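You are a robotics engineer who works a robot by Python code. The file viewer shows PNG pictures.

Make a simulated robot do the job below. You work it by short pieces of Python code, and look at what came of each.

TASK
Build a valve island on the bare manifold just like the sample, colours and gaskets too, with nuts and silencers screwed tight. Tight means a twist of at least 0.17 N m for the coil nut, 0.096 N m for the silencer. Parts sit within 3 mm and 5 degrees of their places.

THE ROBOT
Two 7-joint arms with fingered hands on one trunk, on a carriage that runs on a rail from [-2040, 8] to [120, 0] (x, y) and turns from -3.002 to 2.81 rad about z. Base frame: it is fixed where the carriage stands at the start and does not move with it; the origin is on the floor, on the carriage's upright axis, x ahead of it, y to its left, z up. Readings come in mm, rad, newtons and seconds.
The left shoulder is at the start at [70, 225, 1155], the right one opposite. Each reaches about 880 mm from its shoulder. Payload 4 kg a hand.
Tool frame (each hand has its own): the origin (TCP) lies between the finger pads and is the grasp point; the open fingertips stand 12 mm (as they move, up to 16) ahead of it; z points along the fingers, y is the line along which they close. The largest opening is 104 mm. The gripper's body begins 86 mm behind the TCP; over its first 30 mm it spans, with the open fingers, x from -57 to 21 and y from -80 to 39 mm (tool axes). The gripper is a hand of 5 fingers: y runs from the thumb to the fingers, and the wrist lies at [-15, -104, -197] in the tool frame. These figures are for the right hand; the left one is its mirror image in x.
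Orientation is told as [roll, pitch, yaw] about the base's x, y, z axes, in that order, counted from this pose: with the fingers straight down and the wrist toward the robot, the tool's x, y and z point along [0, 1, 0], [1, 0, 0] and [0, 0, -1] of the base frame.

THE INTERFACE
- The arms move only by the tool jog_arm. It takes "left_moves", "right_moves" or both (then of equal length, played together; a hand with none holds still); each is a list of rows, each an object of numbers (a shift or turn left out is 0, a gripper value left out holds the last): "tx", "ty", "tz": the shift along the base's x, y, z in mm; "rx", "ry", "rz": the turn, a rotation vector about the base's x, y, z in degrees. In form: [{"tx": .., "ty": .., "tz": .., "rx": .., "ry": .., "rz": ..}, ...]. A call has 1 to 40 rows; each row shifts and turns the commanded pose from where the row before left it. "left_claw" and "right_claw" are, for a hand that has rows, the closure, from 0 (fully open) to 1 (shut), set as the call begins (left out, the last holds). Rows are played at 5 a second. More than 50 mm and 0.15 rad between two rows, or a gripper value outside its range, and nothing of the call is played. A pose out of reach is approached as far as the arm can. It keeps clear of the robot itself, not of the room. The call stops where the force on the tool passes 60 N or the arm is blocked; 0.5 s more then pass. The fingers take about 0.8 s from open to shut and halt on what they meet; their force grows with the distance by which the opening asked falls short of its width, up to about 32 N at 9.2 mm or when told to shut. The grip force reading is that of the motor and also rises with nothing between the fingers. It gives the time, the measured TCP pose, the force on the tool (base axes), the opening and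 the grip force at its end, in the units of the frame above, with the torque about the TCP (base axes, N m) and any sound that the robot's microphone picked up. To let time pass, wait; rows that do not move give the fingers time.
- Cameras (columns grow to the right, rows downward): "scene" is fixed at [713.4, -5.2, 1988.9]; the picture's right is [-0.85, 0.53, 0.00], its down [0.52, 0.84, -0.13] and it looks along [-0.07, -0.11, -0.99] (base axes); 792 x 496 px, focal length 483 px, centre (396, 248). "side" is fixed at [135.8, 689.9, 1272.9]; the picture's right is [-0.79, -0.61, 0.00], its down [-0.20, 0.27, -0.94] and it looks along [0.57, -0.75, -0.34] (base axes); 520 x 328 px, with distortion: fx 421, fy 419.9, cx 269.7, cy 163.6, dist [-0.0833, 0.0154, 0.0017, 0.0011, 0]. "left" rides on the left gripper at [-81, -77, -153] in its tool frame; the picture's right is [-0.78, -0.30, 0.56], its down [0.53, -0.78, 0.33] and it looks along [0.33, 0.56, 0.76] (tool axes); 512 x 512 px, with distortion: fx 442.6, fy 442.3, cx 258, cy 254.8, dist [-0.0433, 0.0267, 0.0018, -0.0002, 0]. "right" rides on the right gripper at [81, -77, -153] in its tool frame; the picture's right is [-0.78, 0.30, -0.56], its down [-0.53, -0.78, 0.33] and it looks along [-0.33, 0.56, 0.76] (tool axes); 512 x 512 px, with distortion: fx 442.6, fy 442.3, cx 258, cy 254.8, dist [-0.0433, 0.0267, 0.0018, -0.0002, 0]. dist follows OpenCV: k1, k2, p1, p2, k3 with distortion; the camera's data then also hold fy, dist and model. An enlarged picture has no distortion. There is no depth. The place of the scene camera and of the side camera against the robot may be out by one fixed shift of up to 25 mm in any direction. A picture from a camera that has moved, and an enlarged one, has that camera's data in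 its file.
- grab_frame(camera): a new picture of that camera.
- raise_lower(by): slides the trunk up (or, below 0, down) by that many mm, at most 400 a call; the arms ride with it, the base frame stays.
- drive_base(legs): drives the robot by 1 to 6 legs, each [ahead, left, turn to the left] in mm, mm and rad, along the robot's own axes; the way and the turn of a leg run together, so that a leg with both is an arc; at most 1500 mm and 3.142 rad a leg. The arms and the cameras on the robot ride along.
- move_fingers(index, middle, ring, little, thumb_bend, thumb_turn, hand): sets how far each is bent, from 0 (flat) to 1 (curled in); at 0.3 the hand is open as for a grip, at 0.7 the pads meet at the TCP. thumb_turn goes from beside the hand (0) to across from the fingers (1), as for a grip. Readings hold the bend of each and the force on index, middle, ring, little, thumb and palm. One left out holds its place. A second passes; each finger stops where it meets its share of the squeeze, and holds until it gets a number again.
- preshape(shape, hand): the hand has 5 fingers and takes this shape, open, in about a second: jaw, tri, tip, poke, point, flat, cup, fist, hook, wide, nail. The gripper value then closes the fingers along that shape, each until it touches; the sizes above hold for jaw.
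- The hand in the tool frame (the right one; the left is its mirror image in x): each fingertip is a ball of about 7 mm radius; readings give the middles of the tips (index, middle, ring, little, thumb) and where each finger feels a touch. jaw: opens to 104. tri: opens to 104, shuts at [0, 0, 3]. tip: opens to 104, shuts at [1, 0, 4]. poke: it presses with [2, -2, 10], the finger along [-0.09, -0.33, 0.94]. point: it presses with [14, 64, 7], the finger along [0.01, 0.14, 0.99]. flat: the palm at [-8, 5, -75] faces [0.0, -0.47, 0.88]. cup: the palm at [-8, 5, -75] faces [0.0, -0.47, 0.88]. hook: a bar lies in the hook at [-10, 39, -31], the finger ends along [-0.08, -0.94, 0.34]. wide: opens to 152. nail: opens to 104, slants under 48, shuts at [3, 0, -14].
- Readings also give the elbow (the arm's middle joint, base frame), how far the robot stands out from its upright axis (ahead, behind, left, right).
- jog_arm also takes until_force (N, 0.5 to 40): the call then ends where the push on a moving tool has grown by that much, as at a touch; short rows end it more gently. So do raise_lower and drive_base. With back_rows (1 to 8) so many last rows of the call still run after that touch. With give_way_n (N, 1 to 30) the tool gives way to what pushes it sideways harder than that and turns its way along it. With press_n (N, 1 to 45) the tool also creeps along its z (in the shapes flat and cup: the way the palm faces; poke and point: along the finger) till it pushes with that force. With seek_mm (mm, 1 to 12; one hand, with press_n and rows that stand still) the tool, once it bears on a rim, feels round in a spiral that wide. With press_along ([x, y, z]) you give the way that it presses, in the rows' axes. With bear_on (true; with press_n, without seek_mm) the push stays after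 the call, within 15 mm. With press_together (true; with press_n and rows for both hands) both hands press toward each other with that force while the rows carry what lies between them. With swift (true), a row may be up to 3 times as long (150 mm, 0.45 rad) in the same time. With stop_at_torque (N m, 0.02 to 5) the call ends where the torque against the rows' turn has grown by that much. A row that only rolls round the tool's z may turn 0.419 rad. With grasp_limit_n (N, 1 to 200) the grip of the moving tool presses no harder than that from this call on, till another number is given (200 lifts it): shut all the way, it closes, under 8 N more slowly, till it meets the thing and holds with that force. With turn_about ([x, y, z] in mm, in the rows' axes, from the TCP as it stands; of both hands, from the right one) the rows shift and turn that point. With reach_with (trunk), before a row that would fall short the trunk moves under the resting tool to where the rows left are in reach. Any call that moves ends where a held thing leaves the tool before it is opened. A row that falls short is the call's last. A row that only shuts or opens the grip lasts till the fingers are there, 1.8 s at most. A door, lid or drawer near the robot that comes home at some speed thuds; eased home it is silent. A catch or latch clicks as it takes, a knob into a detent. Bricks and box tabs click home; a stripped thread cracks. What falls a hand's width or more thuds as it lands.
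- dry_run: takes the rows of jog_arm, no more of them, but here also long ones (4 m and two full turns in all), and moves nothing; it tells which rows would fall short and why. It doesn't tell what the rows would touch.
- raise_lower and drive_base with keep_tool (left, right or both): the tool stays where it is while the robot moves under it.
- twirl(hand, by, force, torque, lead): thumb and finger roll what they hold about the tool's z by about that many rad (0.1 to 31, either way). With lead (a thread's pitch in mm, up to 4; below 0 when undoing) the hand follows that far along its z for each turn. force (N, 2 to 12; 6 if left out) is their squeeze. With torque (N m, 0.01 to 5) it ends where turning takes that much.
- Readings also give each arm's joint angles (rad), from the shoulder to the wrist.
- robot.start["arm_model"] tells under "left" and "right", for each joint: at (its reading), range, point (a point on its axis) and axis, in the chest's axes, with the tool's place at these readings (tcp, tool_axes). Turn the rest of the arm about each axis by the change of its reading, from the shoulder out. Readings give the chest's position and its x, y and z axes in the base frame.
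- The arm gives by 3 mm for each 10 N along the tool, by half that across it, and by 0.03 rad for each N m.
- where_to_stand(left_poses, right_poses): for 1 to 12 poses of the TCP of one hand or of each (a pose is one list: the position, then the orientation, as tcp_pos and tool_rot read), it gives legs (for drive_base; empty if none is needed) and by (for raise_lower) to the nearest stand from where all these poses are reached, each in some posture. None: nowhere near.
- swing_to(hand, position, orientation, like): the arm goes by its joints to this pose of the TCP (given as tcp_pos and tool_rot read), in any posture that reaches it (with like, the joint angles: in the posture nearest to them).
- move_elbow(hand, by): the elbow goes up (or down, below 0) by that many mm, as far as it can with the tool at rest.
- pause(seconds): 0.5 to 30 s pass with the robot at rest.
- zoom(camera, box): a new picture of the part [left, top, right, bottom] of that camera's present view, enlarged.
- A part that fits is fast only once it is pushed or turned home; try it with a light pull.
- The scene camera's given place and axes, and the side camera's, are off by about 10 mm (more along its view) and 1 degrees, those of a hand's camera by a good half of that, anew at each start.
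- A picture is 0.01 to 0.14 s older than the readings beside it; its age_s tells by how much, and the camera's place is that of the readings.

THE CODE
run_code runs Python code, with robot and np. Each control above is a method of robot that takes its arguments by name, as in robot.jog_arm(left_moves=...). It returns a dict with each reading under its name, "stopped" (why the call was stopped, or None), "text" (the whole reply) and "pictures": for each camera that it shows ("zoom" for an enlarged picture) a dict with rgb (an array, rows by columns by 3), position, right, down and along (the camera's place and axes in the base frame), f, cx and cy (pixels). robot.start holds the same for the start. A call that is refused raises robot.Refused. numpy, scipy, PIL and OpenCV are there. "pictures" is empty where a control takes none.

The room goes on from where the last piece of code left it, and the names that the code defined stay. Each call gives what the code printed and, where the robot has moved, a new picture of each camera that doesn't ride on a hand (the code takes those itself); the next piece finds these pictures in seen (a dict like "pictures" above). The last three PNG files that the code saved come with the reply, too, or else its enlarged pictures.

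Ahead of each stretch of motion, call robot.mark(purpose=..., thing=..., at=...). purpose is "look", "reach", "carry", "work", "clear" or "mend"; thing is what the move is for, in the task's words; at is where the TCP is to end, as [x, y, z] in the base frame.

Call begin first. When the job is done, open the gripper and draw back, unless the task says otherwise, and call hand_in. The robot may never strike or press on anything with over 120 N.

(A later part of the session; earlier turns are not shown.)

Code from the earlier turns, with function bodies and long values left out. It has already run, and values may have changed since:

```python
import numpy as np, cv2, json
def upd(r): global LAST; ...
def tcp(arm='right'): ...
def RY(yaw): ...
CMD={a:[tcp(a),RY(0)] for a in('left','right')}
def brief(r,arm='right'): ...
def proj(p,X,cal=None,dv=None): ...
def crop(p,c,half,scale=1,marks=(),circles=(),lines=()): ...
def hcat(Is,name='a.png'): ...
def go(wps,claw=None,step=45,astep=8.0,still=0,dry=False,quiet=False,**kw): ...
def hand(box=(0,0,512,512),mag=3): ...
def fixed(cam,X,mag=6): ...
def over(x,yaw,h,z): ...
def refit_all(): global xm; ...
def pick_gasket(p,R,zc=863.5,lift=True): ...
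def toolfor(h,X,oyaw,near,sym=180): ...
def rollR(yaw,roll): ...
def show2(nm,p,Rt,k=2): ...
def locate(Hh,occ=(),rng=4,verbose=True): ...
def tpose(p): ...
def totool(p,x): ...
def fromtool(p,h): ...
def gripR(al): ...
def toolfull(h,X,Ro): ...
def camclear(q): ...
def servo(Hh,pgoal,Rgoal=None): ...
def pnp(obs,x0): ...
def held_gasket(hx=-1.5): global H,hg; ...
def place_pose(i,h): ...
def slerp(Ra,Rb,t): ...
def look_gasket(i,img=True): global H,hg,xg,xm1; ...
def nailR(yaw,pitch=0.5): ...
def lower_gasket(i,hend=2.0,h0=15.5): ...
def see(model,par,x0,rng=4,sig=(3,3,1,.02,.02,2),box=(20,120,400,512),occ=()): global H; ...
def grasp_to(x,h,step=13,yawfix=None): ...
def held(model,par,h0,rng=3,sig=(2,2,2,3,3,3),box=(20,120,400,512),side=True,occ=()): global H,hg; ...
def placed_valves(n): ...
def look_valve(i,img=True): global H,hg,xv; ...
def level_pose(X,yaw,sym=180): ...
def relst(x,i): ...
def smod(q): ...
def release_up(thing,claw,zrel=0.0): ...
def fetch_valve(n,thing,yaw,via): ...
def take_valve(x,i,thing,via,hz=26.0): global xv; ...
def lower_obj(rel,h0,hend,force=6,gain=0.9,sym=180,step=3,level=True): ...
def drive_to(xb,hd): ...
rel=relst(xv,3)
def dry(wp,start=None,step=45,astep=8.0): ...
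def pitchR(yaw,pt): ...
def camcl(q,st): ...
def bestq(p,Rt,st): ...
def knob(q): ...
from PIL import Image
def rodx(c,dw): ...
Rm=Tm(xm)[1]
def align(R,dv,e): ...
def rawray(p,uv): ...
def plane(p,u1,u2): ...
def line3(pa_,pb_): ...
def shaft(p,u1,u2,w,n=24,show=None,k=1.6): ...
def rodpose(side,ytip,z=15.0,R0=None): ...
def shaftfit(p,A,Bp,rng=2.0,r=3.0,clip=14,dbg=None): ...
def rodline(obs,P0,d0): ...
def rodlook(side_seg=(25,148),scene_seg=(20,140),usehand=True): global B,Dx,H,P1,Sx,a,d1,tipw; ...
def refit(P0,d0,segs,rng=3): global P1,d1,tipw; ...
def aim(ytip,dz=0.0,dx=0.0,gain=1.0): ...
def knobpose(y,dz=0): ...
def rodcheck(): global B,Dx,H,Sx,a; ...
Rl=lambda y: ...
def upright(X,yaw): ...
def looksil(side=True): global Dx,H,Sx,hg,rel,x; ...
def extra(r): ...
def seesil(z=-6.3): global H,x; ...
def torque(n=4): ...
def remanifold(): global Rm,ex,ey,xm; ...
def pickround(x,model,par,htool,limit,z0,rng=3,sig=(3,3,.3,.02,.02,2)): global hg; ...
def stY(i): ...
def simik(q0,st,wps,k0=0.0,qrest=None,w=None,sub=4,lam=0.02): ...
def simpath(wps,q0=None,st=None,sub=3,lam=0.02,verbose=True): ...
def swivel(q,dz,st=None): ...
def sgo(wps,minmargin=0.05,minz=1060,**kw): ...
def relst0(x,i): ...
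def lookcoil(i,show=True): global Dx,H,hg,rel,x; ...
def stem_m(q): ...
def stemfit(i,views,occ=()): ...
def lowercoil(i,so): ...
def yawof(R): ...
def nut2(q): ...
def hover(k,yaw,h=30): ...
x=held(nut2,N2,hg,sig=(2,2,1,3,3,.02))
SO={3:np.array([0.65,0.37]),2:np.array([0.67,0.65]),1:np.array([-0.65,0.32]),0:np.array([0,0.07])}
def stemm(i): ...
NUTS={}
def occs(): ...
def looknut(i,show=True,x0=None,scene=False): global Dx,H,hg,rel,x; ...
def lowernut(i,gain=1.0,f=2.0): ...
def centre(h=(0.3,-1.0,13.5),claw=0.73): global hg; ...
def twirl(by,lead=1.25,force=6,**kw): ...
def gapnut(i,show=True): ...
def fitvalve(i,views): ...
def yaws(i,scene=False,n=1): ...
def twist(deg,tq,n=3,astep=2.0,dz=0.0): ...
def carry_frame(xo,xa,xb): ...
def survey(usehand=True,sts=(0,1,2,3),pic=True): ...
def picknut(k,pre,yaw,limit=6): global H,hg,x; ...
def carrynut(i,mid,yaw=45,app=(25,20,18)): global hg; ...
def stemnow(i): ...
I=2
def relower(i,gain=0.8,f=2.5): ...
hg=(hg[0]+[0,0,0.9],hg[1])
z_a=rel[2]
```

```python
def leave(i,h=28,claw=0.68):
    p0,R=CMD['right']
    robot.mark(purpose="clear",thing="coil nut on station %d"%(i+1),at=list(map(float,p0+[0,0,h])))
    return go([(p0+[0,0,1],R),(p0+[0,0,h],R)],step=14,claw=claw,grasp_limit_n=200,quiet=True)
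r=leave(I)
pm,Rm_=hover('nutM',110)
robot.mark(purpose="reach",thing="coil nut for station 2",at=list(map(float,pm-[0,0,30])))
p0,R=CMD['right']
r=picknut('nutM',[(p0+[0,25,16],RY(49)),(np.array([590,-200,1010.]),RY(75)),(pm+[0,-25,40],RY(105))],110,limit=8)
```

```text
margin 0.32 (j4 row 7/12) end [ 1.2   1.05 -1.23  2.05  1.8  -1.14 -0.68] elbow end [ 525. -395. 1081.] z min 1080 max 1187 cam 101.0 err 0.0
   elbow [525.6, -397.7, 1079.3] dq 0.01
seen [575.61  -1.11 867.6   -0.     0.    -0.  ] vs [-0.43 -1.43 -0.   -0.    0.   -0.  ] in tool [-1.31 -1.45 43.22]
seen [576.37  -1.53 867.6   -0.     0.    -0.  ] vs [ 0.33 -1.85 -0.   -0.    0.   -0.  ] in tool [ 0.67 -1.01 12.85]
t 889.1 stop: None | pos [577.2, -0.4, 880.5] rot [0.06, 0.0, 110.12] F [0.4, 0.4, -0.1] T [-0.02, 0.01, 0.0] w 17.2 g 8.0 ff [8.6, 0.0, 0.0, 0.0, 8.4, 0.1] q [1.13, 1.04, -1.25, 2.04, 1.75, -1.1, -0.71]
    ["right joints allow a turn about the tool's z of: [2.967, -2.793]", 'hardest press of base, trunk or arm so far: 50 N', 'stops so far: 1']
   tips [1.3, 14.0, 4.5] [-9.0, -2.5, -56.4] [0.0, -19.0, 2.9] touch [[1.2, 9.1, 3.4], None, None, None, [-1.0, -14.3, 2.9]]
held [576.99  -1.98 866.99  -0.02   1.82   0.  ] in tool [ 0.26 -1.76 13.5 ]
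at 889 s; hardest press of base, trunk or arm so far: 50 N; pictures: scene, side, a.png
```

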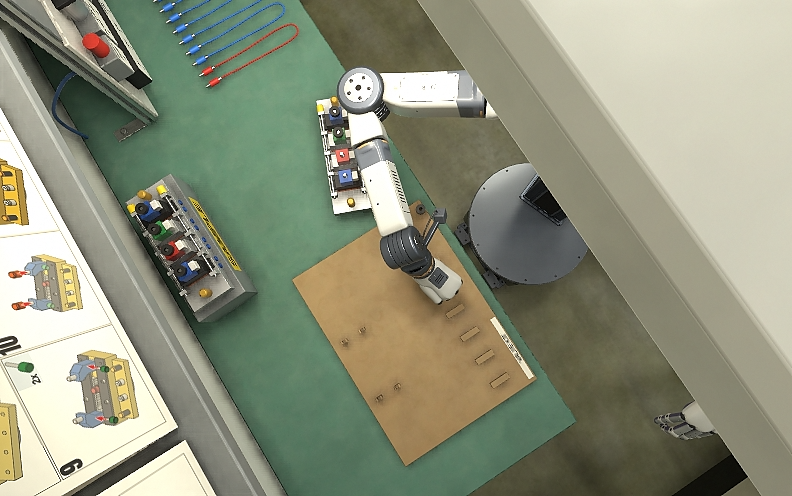

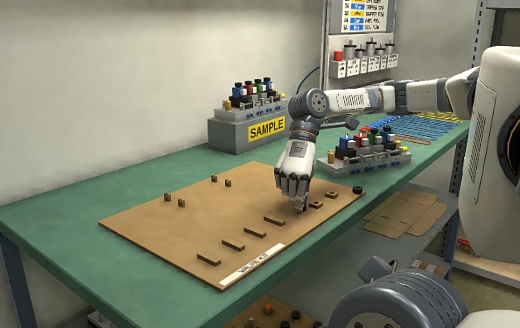

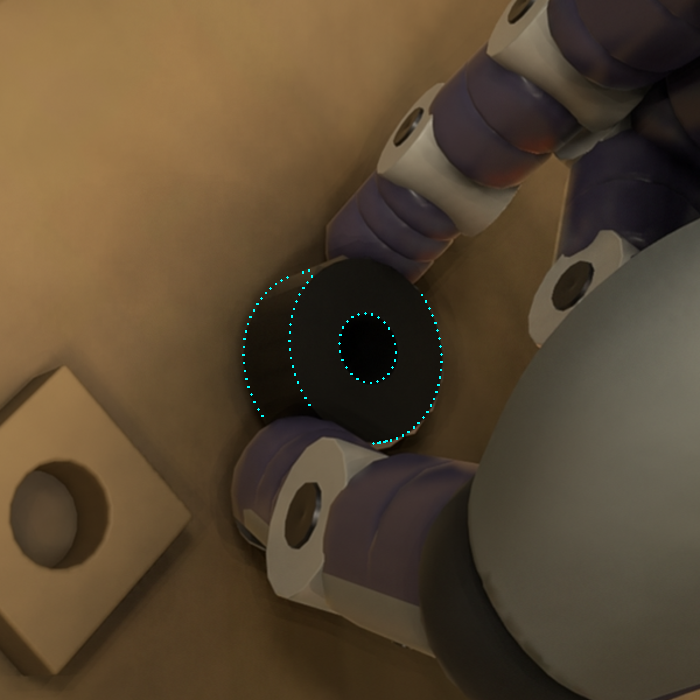

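```python
I=1
r=carrynut(I,[(np.array([600,-180,1005.]),RY(75))],app=(0,25,18))
so=stemnow(I);SO[I]=(SO[I]+so)/2 if np.abs(so-SO[I]).max()<1 else SO[I]
def setnut(i):
    p0,R=CMD['right'];c_=Rm@np.r_[(SO[i]-rel[:2])*0.7,0]
    r=go([(p0+c_+[0,0,-(rel[2]-78)],R,2)],quiet=True)
    looknut(i,show=False)
    p0,R=CMD['right'];e=SO[i]-rel[:2];c_=Rm@np.r_[e*0.7,0]
    if np.linalg.norm(e)>2.2: print('too far off');return None
    r=go([(p0+c_+[0,0,-1],R,1),(p0+c_+[0,0,-(rel[2]-66)],R,1)],until_force=2.5,quiet=True);brief(r)
    looknut(i,show=False);gapnut(i);return r
r=setnut(I)
```

```text
margin 0.33 (j4 row 6/13) end [ 1.26  2.05 -1.27  2.01  2.04 -0.96 -0.57] elbow end [ 247. -524. 1192.] z min 1073 max 1192 cam 107.0 err 0.0
t 892.5 stop: None | pos [619.5, -354.0, 983.4] rot [0.17, -0.17, 45.15] F [-0.2, 0.1, 0.3] T [0.0, -0.01, -0.02] w 17.0 g 3.6 ff [4.2, 0.0, 0.0, 0.0, 4.0, 0.0] q [1.26, 2.05, -1.27, 2.0, 2.05, -0.96, -0.57]
    ["right joints allow a turn about the tool's z of: [2.094, -1.745]", 'hardest press of base, trunk or arm so far: 50 N', 'stops so far: 1']
   elbow [247.6, -524.3, 1191.6] dq 0.01
nut rel [-0.05  0.46 82.52] stem [-0.65  0.32] tilt [ 1.2 -0.6] in tool [-0.02 -2.1  13.3 ] shift [0.46 0.6  0.56]
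stem seen [-0.33  0.66]
nut rel [-1.09  0.   77.25] stem [-0.49  0.49] tilt [ 1.3 -0.3] in tool [ 0.1  -2.25 13.08] shift [ 1.81  0.18 -0.8 ]
t 896.9 stop: stopped in row 13 (right hand): the force on the tool changed by as much as was asked; the commanded pose now lies on the row's line, as far along as the tool got | pos [619.9, -354.9, 970.5] rot [0.17, -0.06, 45.15] F [-0.7, -1.2, 1.8] T [0.01, 0.0, 0.04] w 16.6 g 5.4 ff [5.3, 0.0, 0.0, 0.1, 5.8, 0.0] q [1.25, 2.05, -1.31, 2.01, 2.04, -0.92, -0.58]
nut rel [-0.5   0.79 68.99] stem [-0.49  0.49] tilt [ 1.1 -0. ] in tool [-0.35 -1.74 12.81] shift [-0.63  1.27  0.61]
coil rel [-0.31  0.88 34.92 -0.13 -0.34 -0.22] gap 4.51 nut top 82.49
at 897 s; hardest press of base, trunk or arm so far: 50 N; pictures: scene, side, a.png
```

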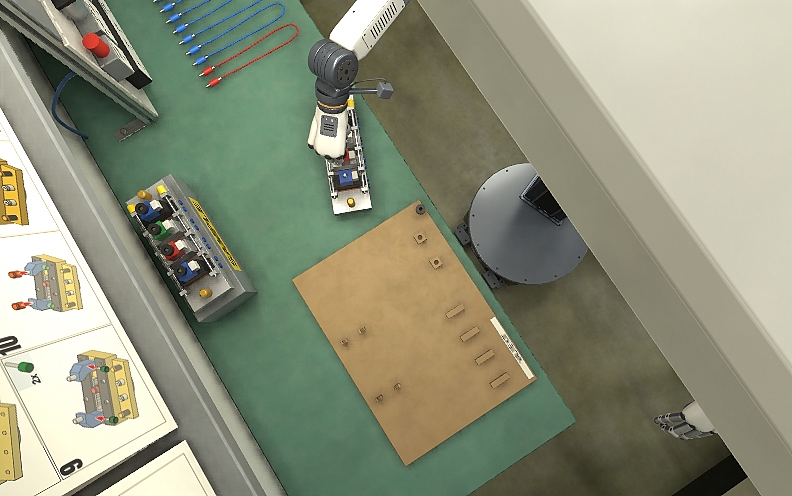

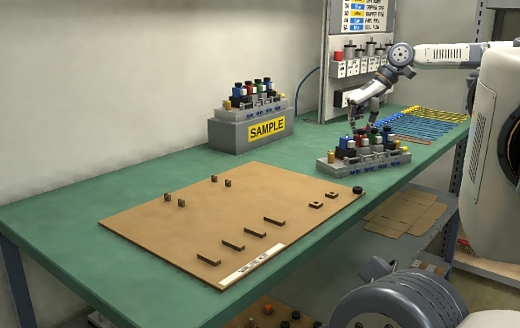

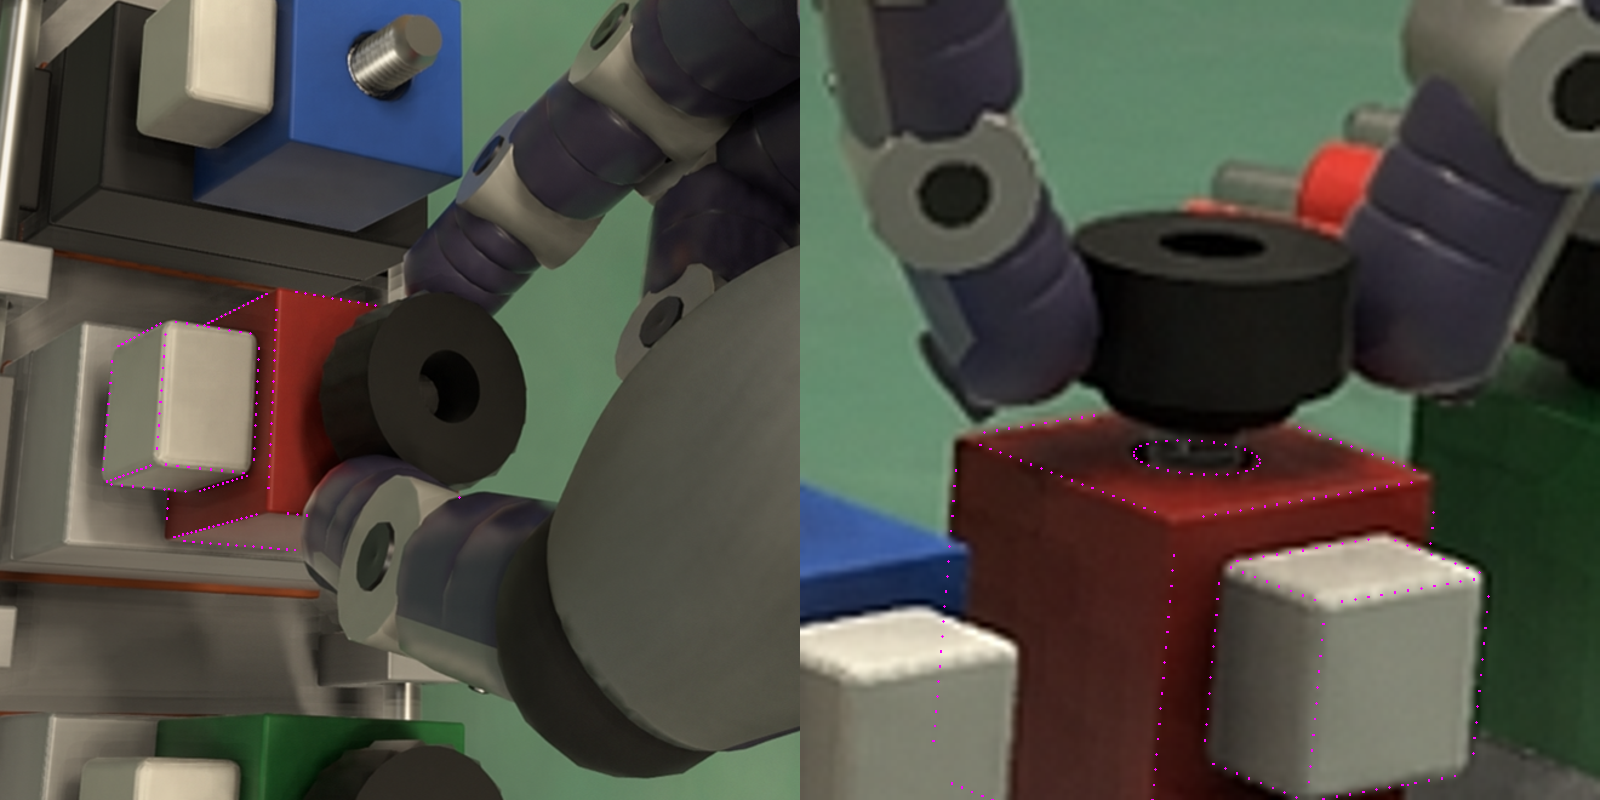

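```python
robot.mark(purpose="work",thing="coil nut on station 2",at=list(map(float,tcp()-[0,0,3])))
z_a=rel[2]
r=twirl(17.2,lead=1.0)
hg=(hg[0]+[0,0,0.5],hg[1])
looknut(I,show=False);print('nut sank',z_a-rel[2]);g=gapnut(I);NUTS[I]=x.copy()
```

```text
t 946.5 stop: None | pos [619.2, -354.5, 967.8] rot [0.17, -0.06, 45.15] F [-0.2, 1.1, 0.5] T [-0.02, 0.0, 0.02] w 25.3 g 0.1 ff [0.0, 0.1, 0.0, 0.1, 0.0, 0.0] q [1.25, 2.05, -1.31, 2.01, 2.04, -0.92, -0.59]
    ['hardest press of base, trunk or arm so far: 50 N', 'stops so far: 1', 'fingers rolled: 17.191', 'strokes: 25']
   sank 2.7
nut rel [-0.61 -0.15 65.16] stem [-0.49  0.49] tilt [1.1 0.3] in tool [-0.51 -3.11 13.56] shift [-0.4   1.58 -0.05]
nut sank 3.8330252979876605
coil rel [-0.36  0.27 34.9  -0.4  -0.31 -1.96] gap 0.71 nut top 78.66
at 946 s; hardest press of base, trunk or arm so far: 50 N; pictures: scene, side, a.png
```

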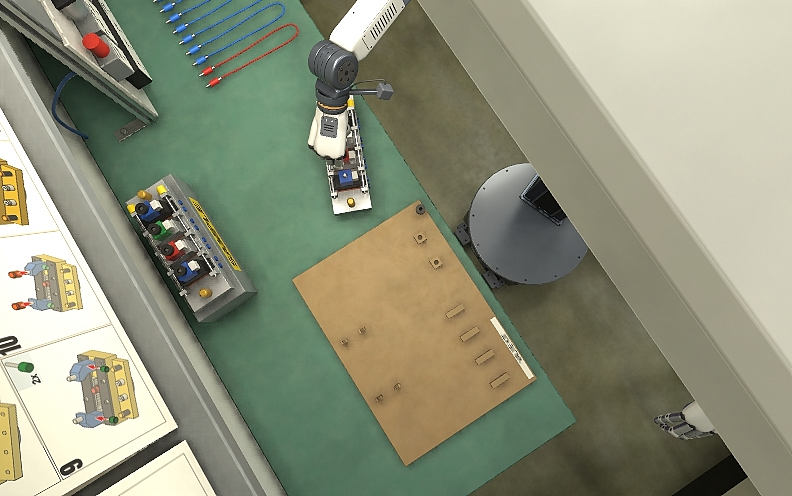

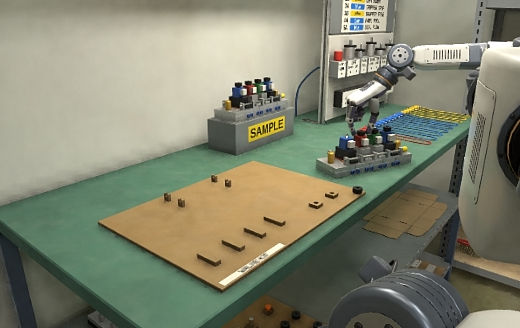

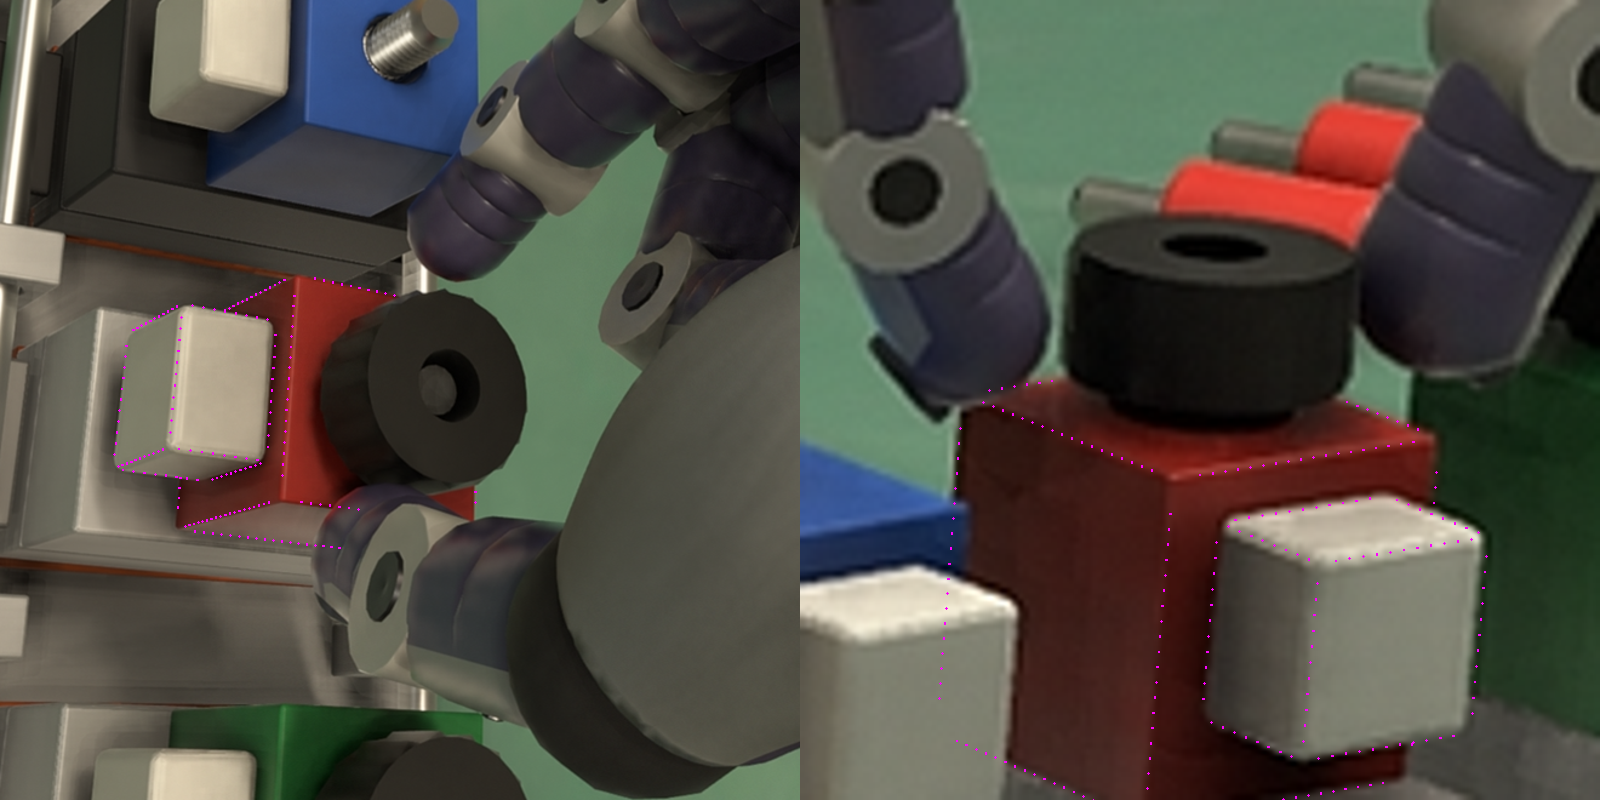

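```python
r=leave(I)
pe,Re_=hover('nutE',125)
robot.mark(purpose="reach",thing="coil nut for station 1",at=list(map(float,pe-[0,0,30])))
p0,R=CMD['right']
r=picknut('nutE',[(p0+[-15,20,14],RY(52)),(np.array([565,-240,1000.]),RY(92)),(pe+[5,-10,30],RY(120))],125,limit=8)
```

```text
margin 0.33 (j4 row 10/11) end [ 1.21  1.55 -1.32  2.18  2.13 -1.28 -1.32] elbow end [ 404. -498. 1138.] z min 1138 max 1189 cam 76.0 err 0.0
   elbow [401.4, -498.8, 1138.3] dq 0.04
seen [ 524.39 -171.37  867.61   -0.      0.      0.  ] vs [-1.14 -3.64 -0.   -0.    0.    0.  ] in tool [ 1.95 -2.61 41.25]
seen [ 524.74 -169.01  867.61   -0.      0.      0.  ] vs [-0.8  -1.27 -0.   -0.    0.    0.  ] in tool [-1.33 -0.31 14.42]
t 954.4 stop: None | pos [526.3, -168.5, 883.0] rot [0.0, 0.0, 124.96] F [1.1, 0.1, 0.0] T [0.0, 0.02, 0.0] w 17.6 g 8.7 ff [7.2, 0.0, 0.1, 0.0, 7.2, 0.0] q [1.12, 1.54, -1.32, 2.17, 2.08, -1.22, -1.37]
    ["right joints allow a turn about the tool's z of: [1.047, -2.618]", 'hardest press of base, trunk or arm so far: 50 N', 'stops so far: 1']
   tips [1.9, 15.1, 4.2] [-8.3, -3.4, -56.4] [0.2, -19.8, 3.8] touch [[0.7, 9.9, 4.1], None, None, None, [0.9, -13.0, 3.1]]
held [ 525.36 -171.49  868.51   -2.13    2.04   -0.01] in tool [ 1.95 -2.54 13.51]
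at 954 s; hardest press of base, trunk or arm so far: 50 N; pictures: scene, side, a.png
```

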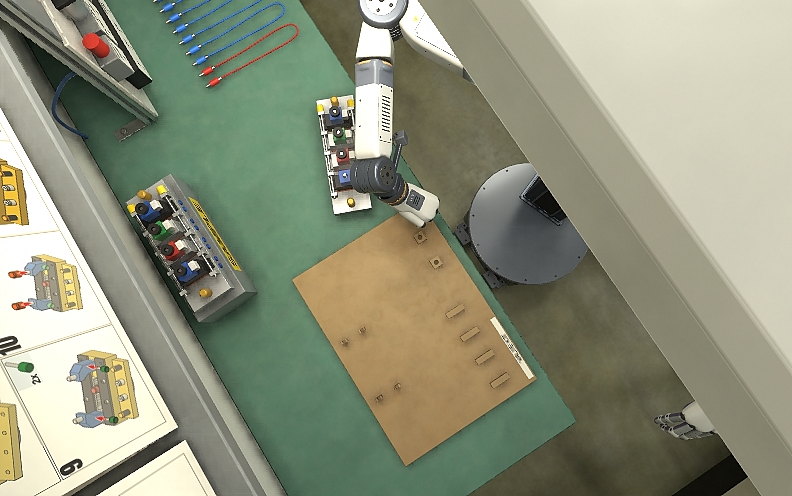

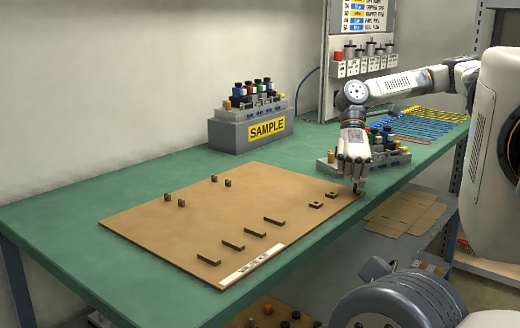

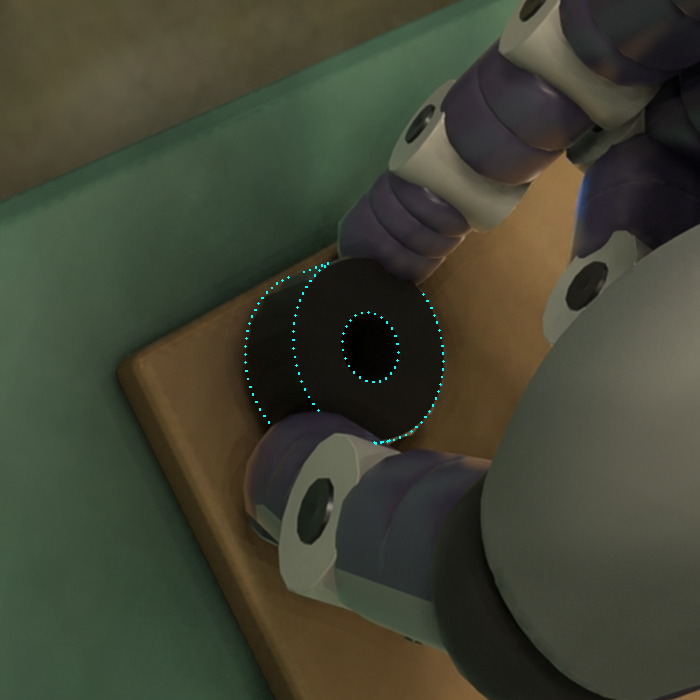

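```python
I=0
hg=(np.array([1.1,-1.7,15.0]),hg[1])
r=carrynut(I,[(np.array([575,-225,1000.]),RY(88))],app=(-12,18,18))
so=stemnow(I);SO[I]=(SO[I]+so)/2 if np.abs(so-SO[I]).max()<1 else SO[I]
```

```text
margin 0.33 (j4 row 2/15) end [ 1.19  1.95 -1.18  2.05  1.94 -0.93 -0.39] elbow end [ 283. -524. 1189.] z min 1136 max 1191 cam 109.0 err 0.0
t 958.4 stop: None | pos [639.8, -308.6, 986.1] rot [-0.11, 0.06, 45.03] F [0.3, -0.1, 0.3] T [-0.02, 0.01, 0.03] w 17.6 g 7.8 ff [7.2, 0.1, 0.0, 0.0, 7.3, 0.0] q [1.23, 1.94, -1.2, 2.05, 1.92, -0.94, -0.37]
    ["right joints allow a turn about the tool's z of: [1.745, -1.745]", 'hardest press of base, trunk or arm so far: 50 N', 'stops so far: 1']
   elbow [285.5, -522.8, 1185.6] dq 0.03
nut rel [-0.56  1.45 81.63] stem [0.   0.07] tilt [1.5 0.2] in tool [ 1.23 -1.81 15.01] shift [-0.32  0.79  0.01]
stem seen [0.04 0.1 ]
at 958 s; hardest press of base, trunk or arm so far: 50 N; pictures: scene, side, a.png
```

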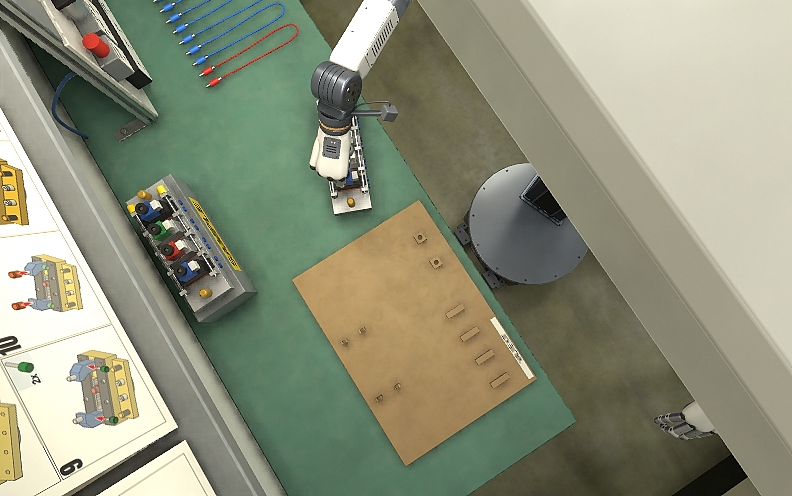

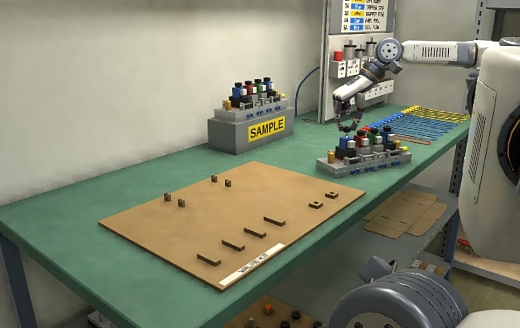

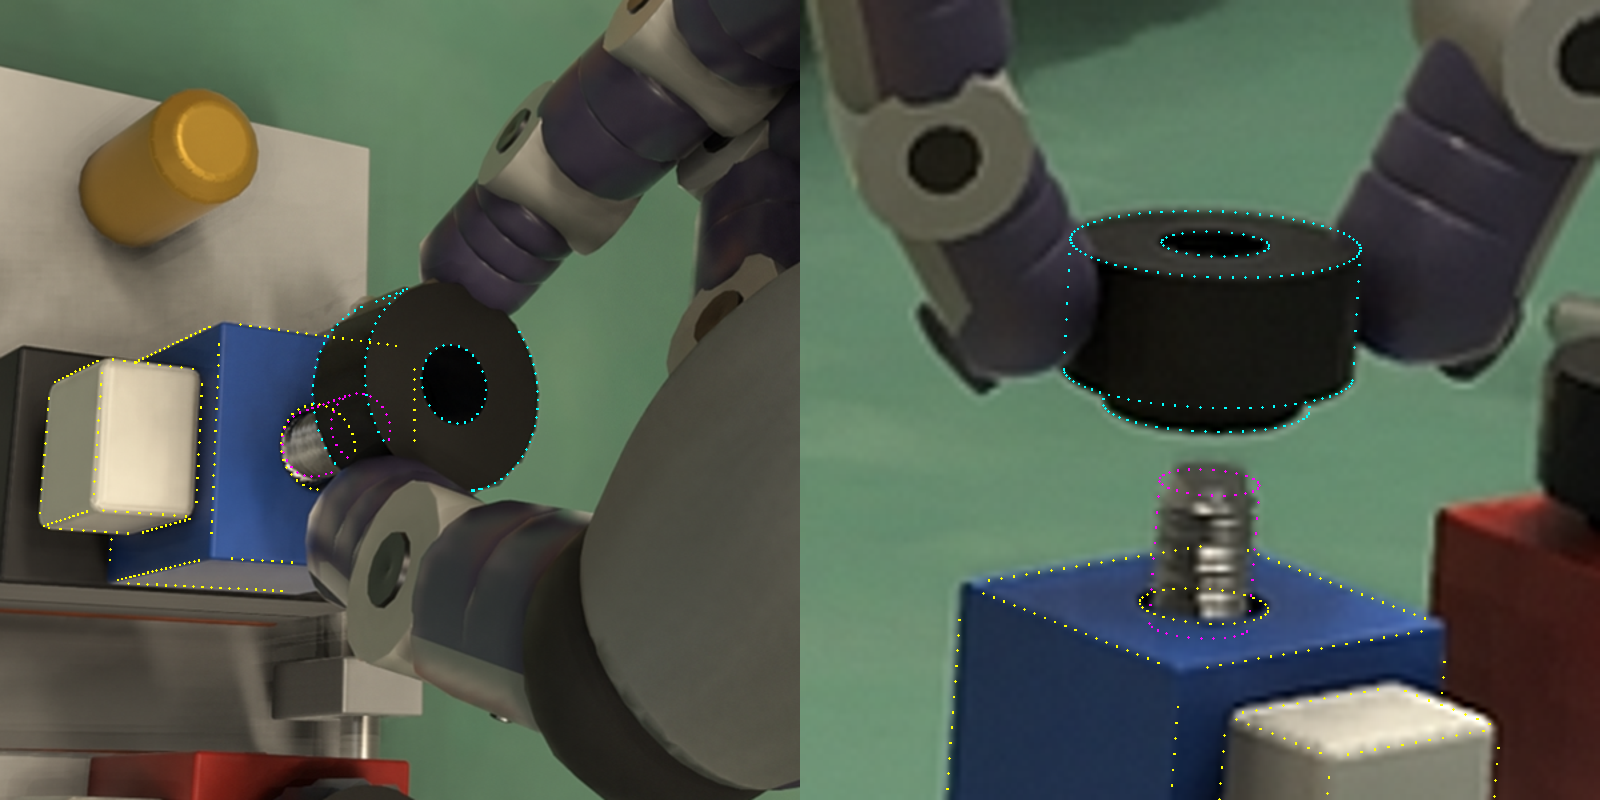

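```python
r=setnut(I)
```

```text
nut rel [ 0.73  0.32 78.04] stem [0.02 0.08] tilt [1.3 0.1] in tool [ 1.1  -1.68 15.25] shift [0.15 0.88 1.71]
t 962.4 stop: stopped in row 14 (right hand): the force on the tool changed by as much as was asked; the commanded pose now lies on the row's line, as far along as the tool got | pos [639.8, -310.0, 972.0] rot [-0.11, 0.06, 45.03] F [0.6, -0.6, 1.5] T [0.0, -0.01, -0.01] w 17.6 g 8.1 ff [7.6, 0.0, 0.0, 0.0, 7.6, 0.1] q [1.22, 1.94, -1.24, 2.06, 1.91, -0.9, -0.39]
nut rel [ 0.   -0.18 69.1 ] stem [0.02 0.08] tilt [0.7 0.5] in tool [ 0.87 -1.66 15.  ] shift [ 0.08  0.31 -0.94]
coil rel [ 0.26 -0.77 34.88 -0.58  0.07  0.5 ] gap 4.67 nut top 82.60
at 962 s; hardest press of base, trunk or arm so far: 50 N; pictures: scene, side, a.png
```

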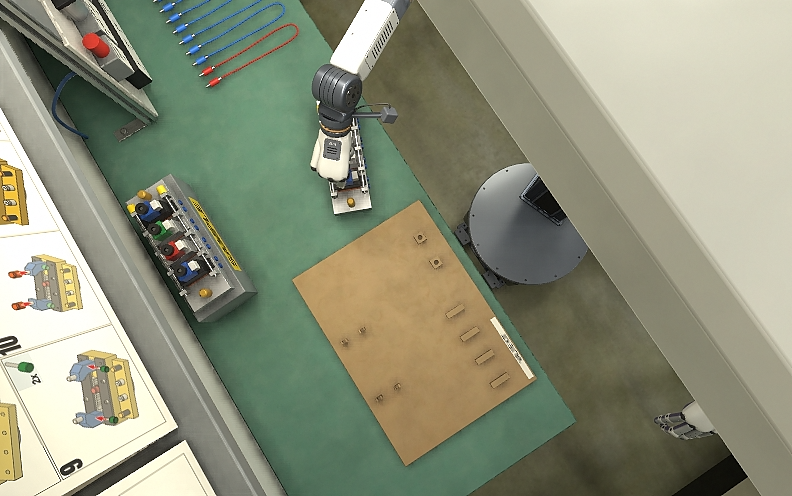

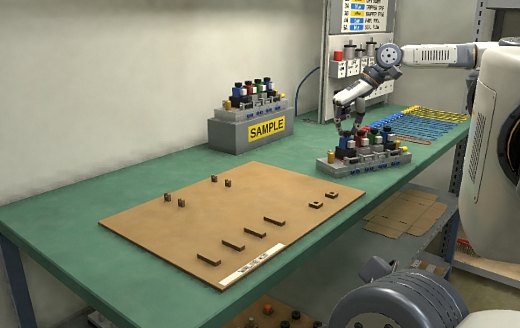

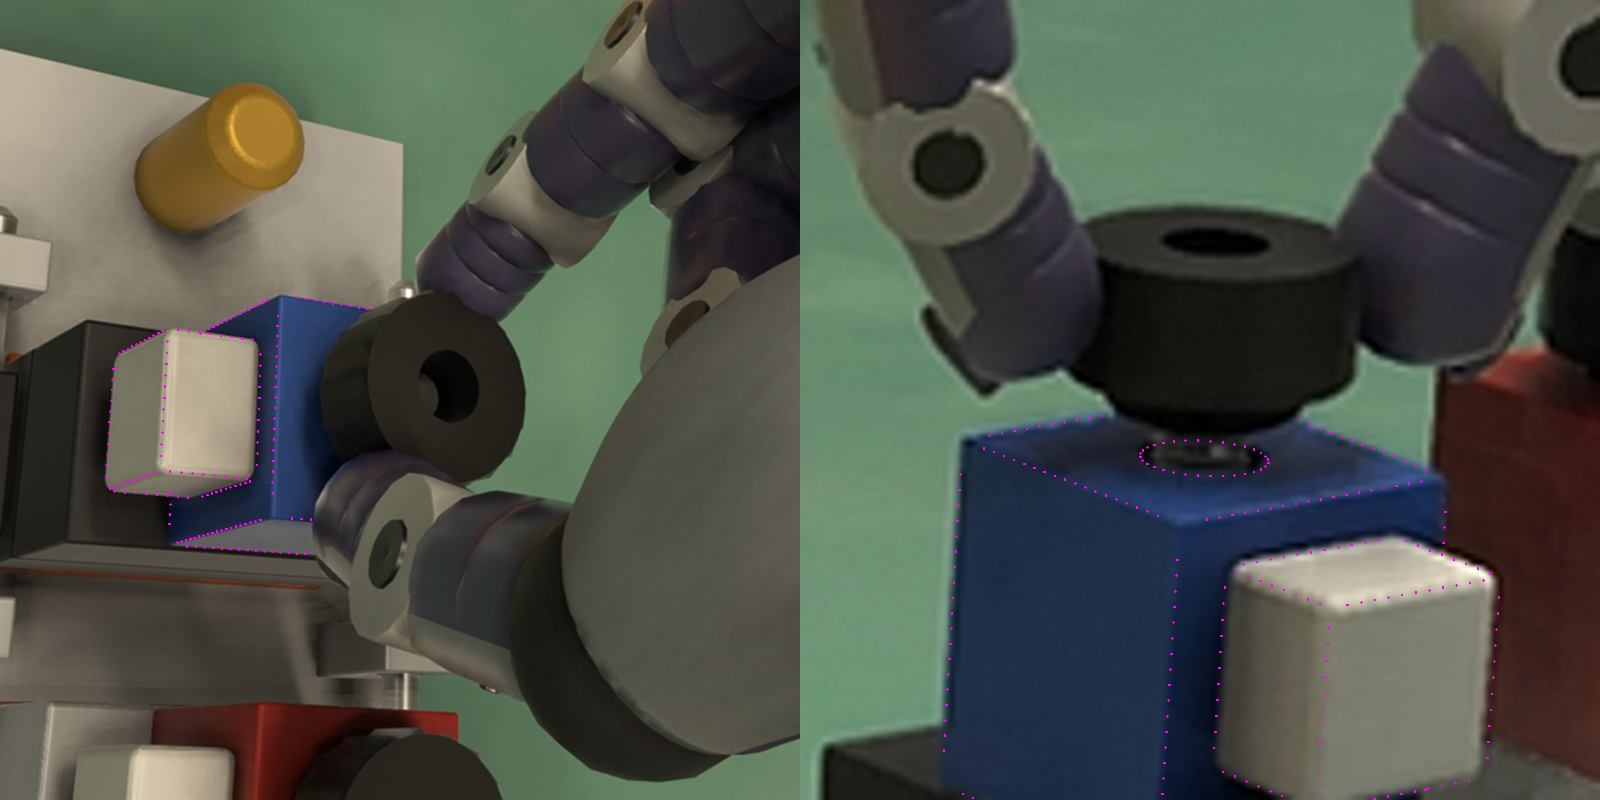

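```python
robot.mark(purpose="work",thing="coil nut on station 1",at=list(map(float,tcp()-[0,0,5])))
z_a=rel[2]
r=twirl(17.2,lead=1.8)
hg=(hg[0]-[0,0,1.1],hg[1])
looknut(I,show=False);print('nut sank',z_a-rel[2]);g=gapnut(I);NUTS[I]=x.copy()
```

```text
t 1008.1 stop: None | pos [638.5, -310.2, 967.7] rot [-0.11, 0.06, 45.03] F [0.6, -0.1, -0.3] T [-0.01, -0.03, 0.03] w 25.4 g 0.1 ff [0.0, 0.0, 0.0, 0.1, 0.0, 0.1] q [1.21, 1.94, -1.25, 2.06, 1.91, -0.88, -0.39]
    ['hardest press of base, trunk or arm so far: 50 N', 'stops so far: 1', 'fingers rolled: 17.226', 'strokes: 23']
   sank 4.3
nut rel [-0.63 -0.04 65.31] stem [0.02 0.08] tilt [1.  0.1] in tool [ 1.53 -1.9  13.5 ] shift [-0.14  1.16 -0.66]
nut sank 3.794465199649693
coil rel [-0.37 -0.27 34.8  -0.14  0.27 -1.09] gap 0.96 nut top 78.81
at 1008 s; hardest press of base, trunk or arm so far: 50 N; pictures: scene, side, a.png
```

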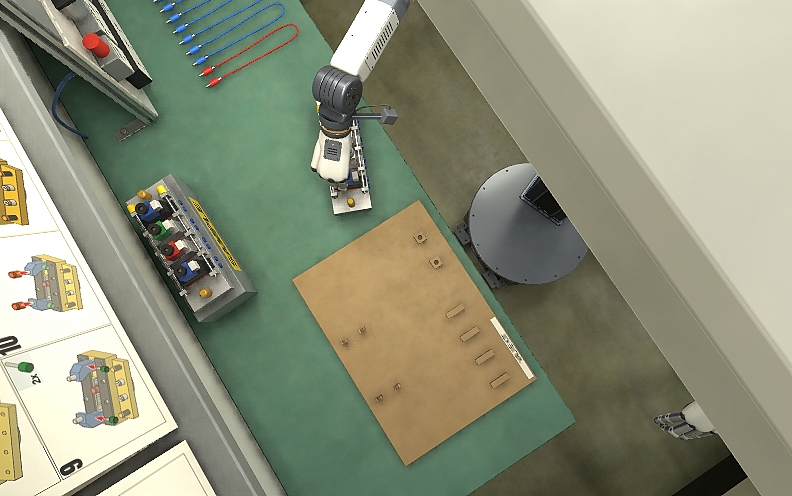

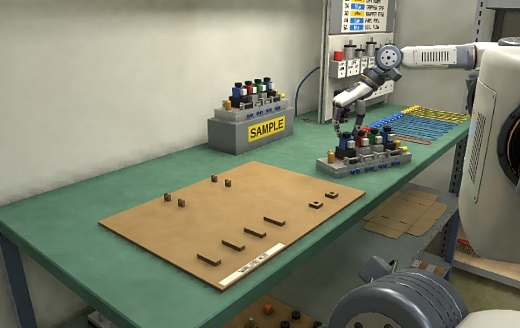

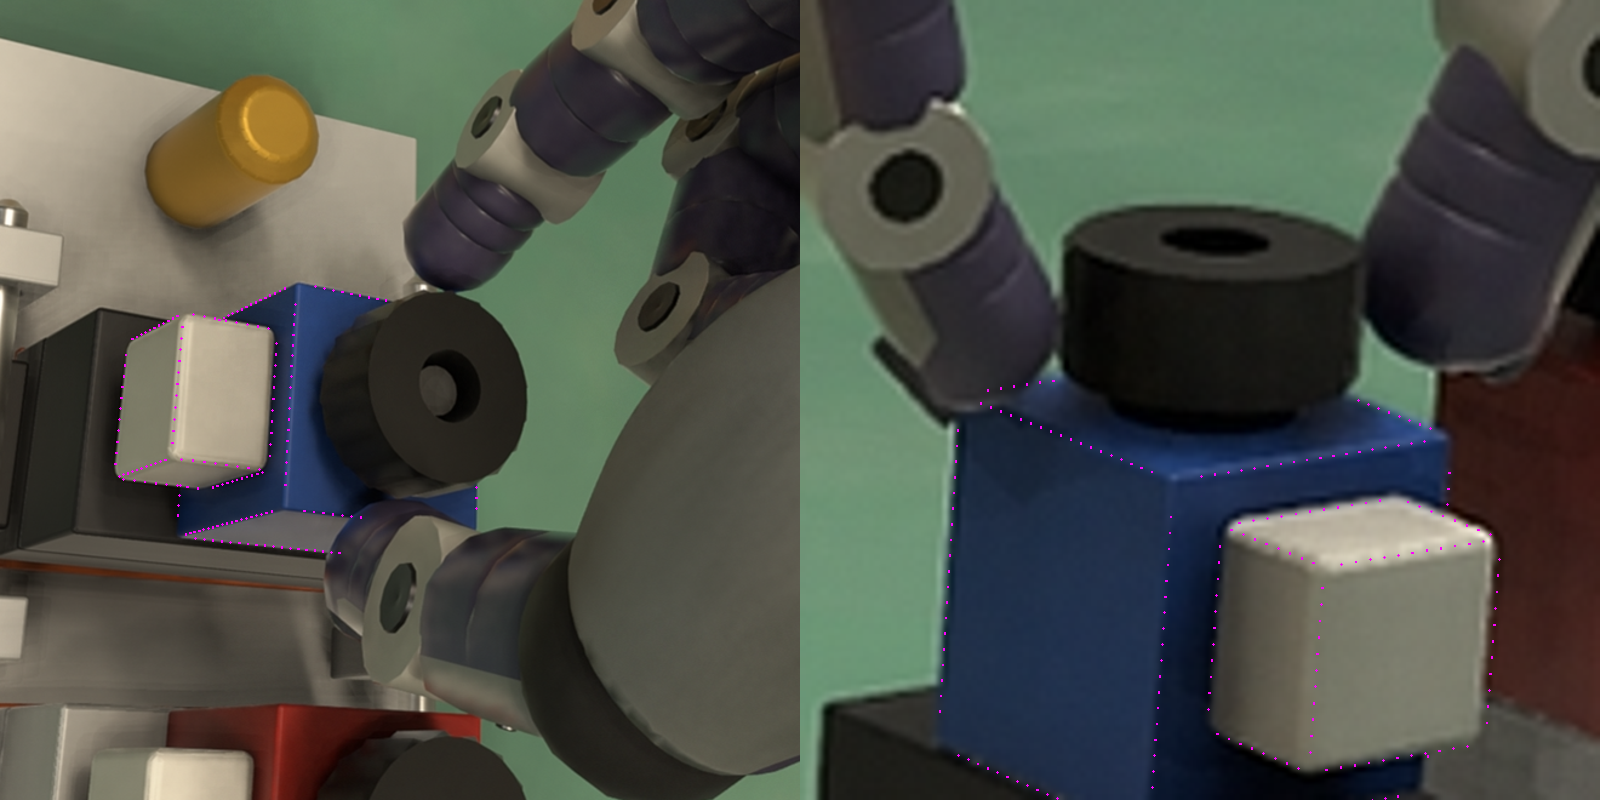

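```python
r=twirl(1.0,lead=0.5)
looknut(I,show=False);g=gapnut(I,show=False);NUTS[I]=x.copy()
p0,R=CMD['right']
robot.mark(purpose="reach",thing="coil nut on station 1 (three-finger grip for tightening)",at=list(map(float,p0)))
wp=[(p0+[0,0,1],R),(p0+[0,0,18],R),(p0+[0,0,34],RY(70))]
r=sgo(wp,step=16,claw=0.68,grasp_limit_n=200,quiet=True)
r=upd(robot.preshape(shape='tri',hand='right'));brief(r);print(r['right_fingertips'],r['right_bend'])
r=go([],still=3,claw=0.62);print(r['right_fingertips'],r['right_bend'])
Hh=hand((0,120,392,512),3);Dv=fixed('side',tcp(),5)
hcat([Image.fromarray(np.array(Hh['rgb'])).resize((800,800)),crop(Dv,proj(Dv,tcp())[0],150,800/300)],'a.png')
```

```text
t 1015.1 stop: None | pos [638.3, -310.4, 967.6] rot [-0.11, 0.06, 45.03] F [0.1, 0.3, -0.3] T [-0.02, -0.01, -0.01] w 27.4 g 0.2 ff [0.0, 0.0, 0.0, 0.0, 0.0, 0.0] q [1.21, 1.94, -1.25, 2.06, 1.91, -0.88, -0.39]
    ['hardest press of base, trunk or arm so far: 50 N', 'stops so far: 1', 'fingers rolled: 0.977', 'strokes: 2']
   sank 0.1
nut rel [-0.53 -0.11 65.04] stem [0.02 0.08] tilt [0.9 0.4] in tool [ 1.38 -1.58 13.79] shift [-0.1   1.15 -0.64]
coil rel [-0.27 -0.34 34.74 -0.33  0.11 -1.4 ] gap 0.75 nut top 78.54
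margin 0.45 (j4 row 1/6) end [ 1.3   1.84 -1.19  1.88  2.16 -1.22 -0.88] elbow end [ 317. -523. 1170.] z min 1170 max 1187 cam 92.0 err 0.0
   elbow [318.8, -522.9, 1168.7] dq 0.01
t 1017.9 stop: None | pos [640.3, -310.4, 1001.8] rot [-0.11, -0.06, 70.02] F [-0.1, -0.5, 0.6] T [0.0, 0.01, 0.0] w 99.8 g 0.1 ff [0.0, 0.1, 0.0, 0.0, 0.1, 0.0] q [1.28, 1.83, -1.18, 1.87, 2.16, -1.21, -0.88]
[[7.9, 59.0, 3.0], [-10.8, 52.2, 4.2], [-25.6, -6.8, -54.5], [-35.8, -8.3, -62.0], [-0.1, -59.2, 1.8]] [0.3, 0.35, 0.95, 0.96, 0.31, 0.97]
t 1019.8 stop: None | pos [640.3, -310.4, 1001.8] rot [-0.11, -0.06, 70.02] F [0.1, 0.0, 0.4] T [0.0, -0.03, -0.01] w 39.9 g 0.1 ff [0.0, 0.1, 0.0, 0.0, 0.0, 0.0] q [1.28, 1.83, -1.18, 1.87, 2.16, -1.21, -0.88]
    ["right joints allow a turn about the tool's z of: [2.094, -1.222]", 'hardest press of base, trunk or arm so far: 50 N', 'stops so far: 1']
[[9.3, 25.8, 4.0], [-8.4, 27.4, 4.4], [-25.6, -6.8, -54.5], [-35.8, -8.3, -62.0], [0.3, -28.6, 3.3]] [0.55, 0.55, 0.95, 0.96, 0.55, 1.0]
at 1020 s; hardest press of base, trunk or arm so far: 50 N; pictures: scene, side, a.png
```

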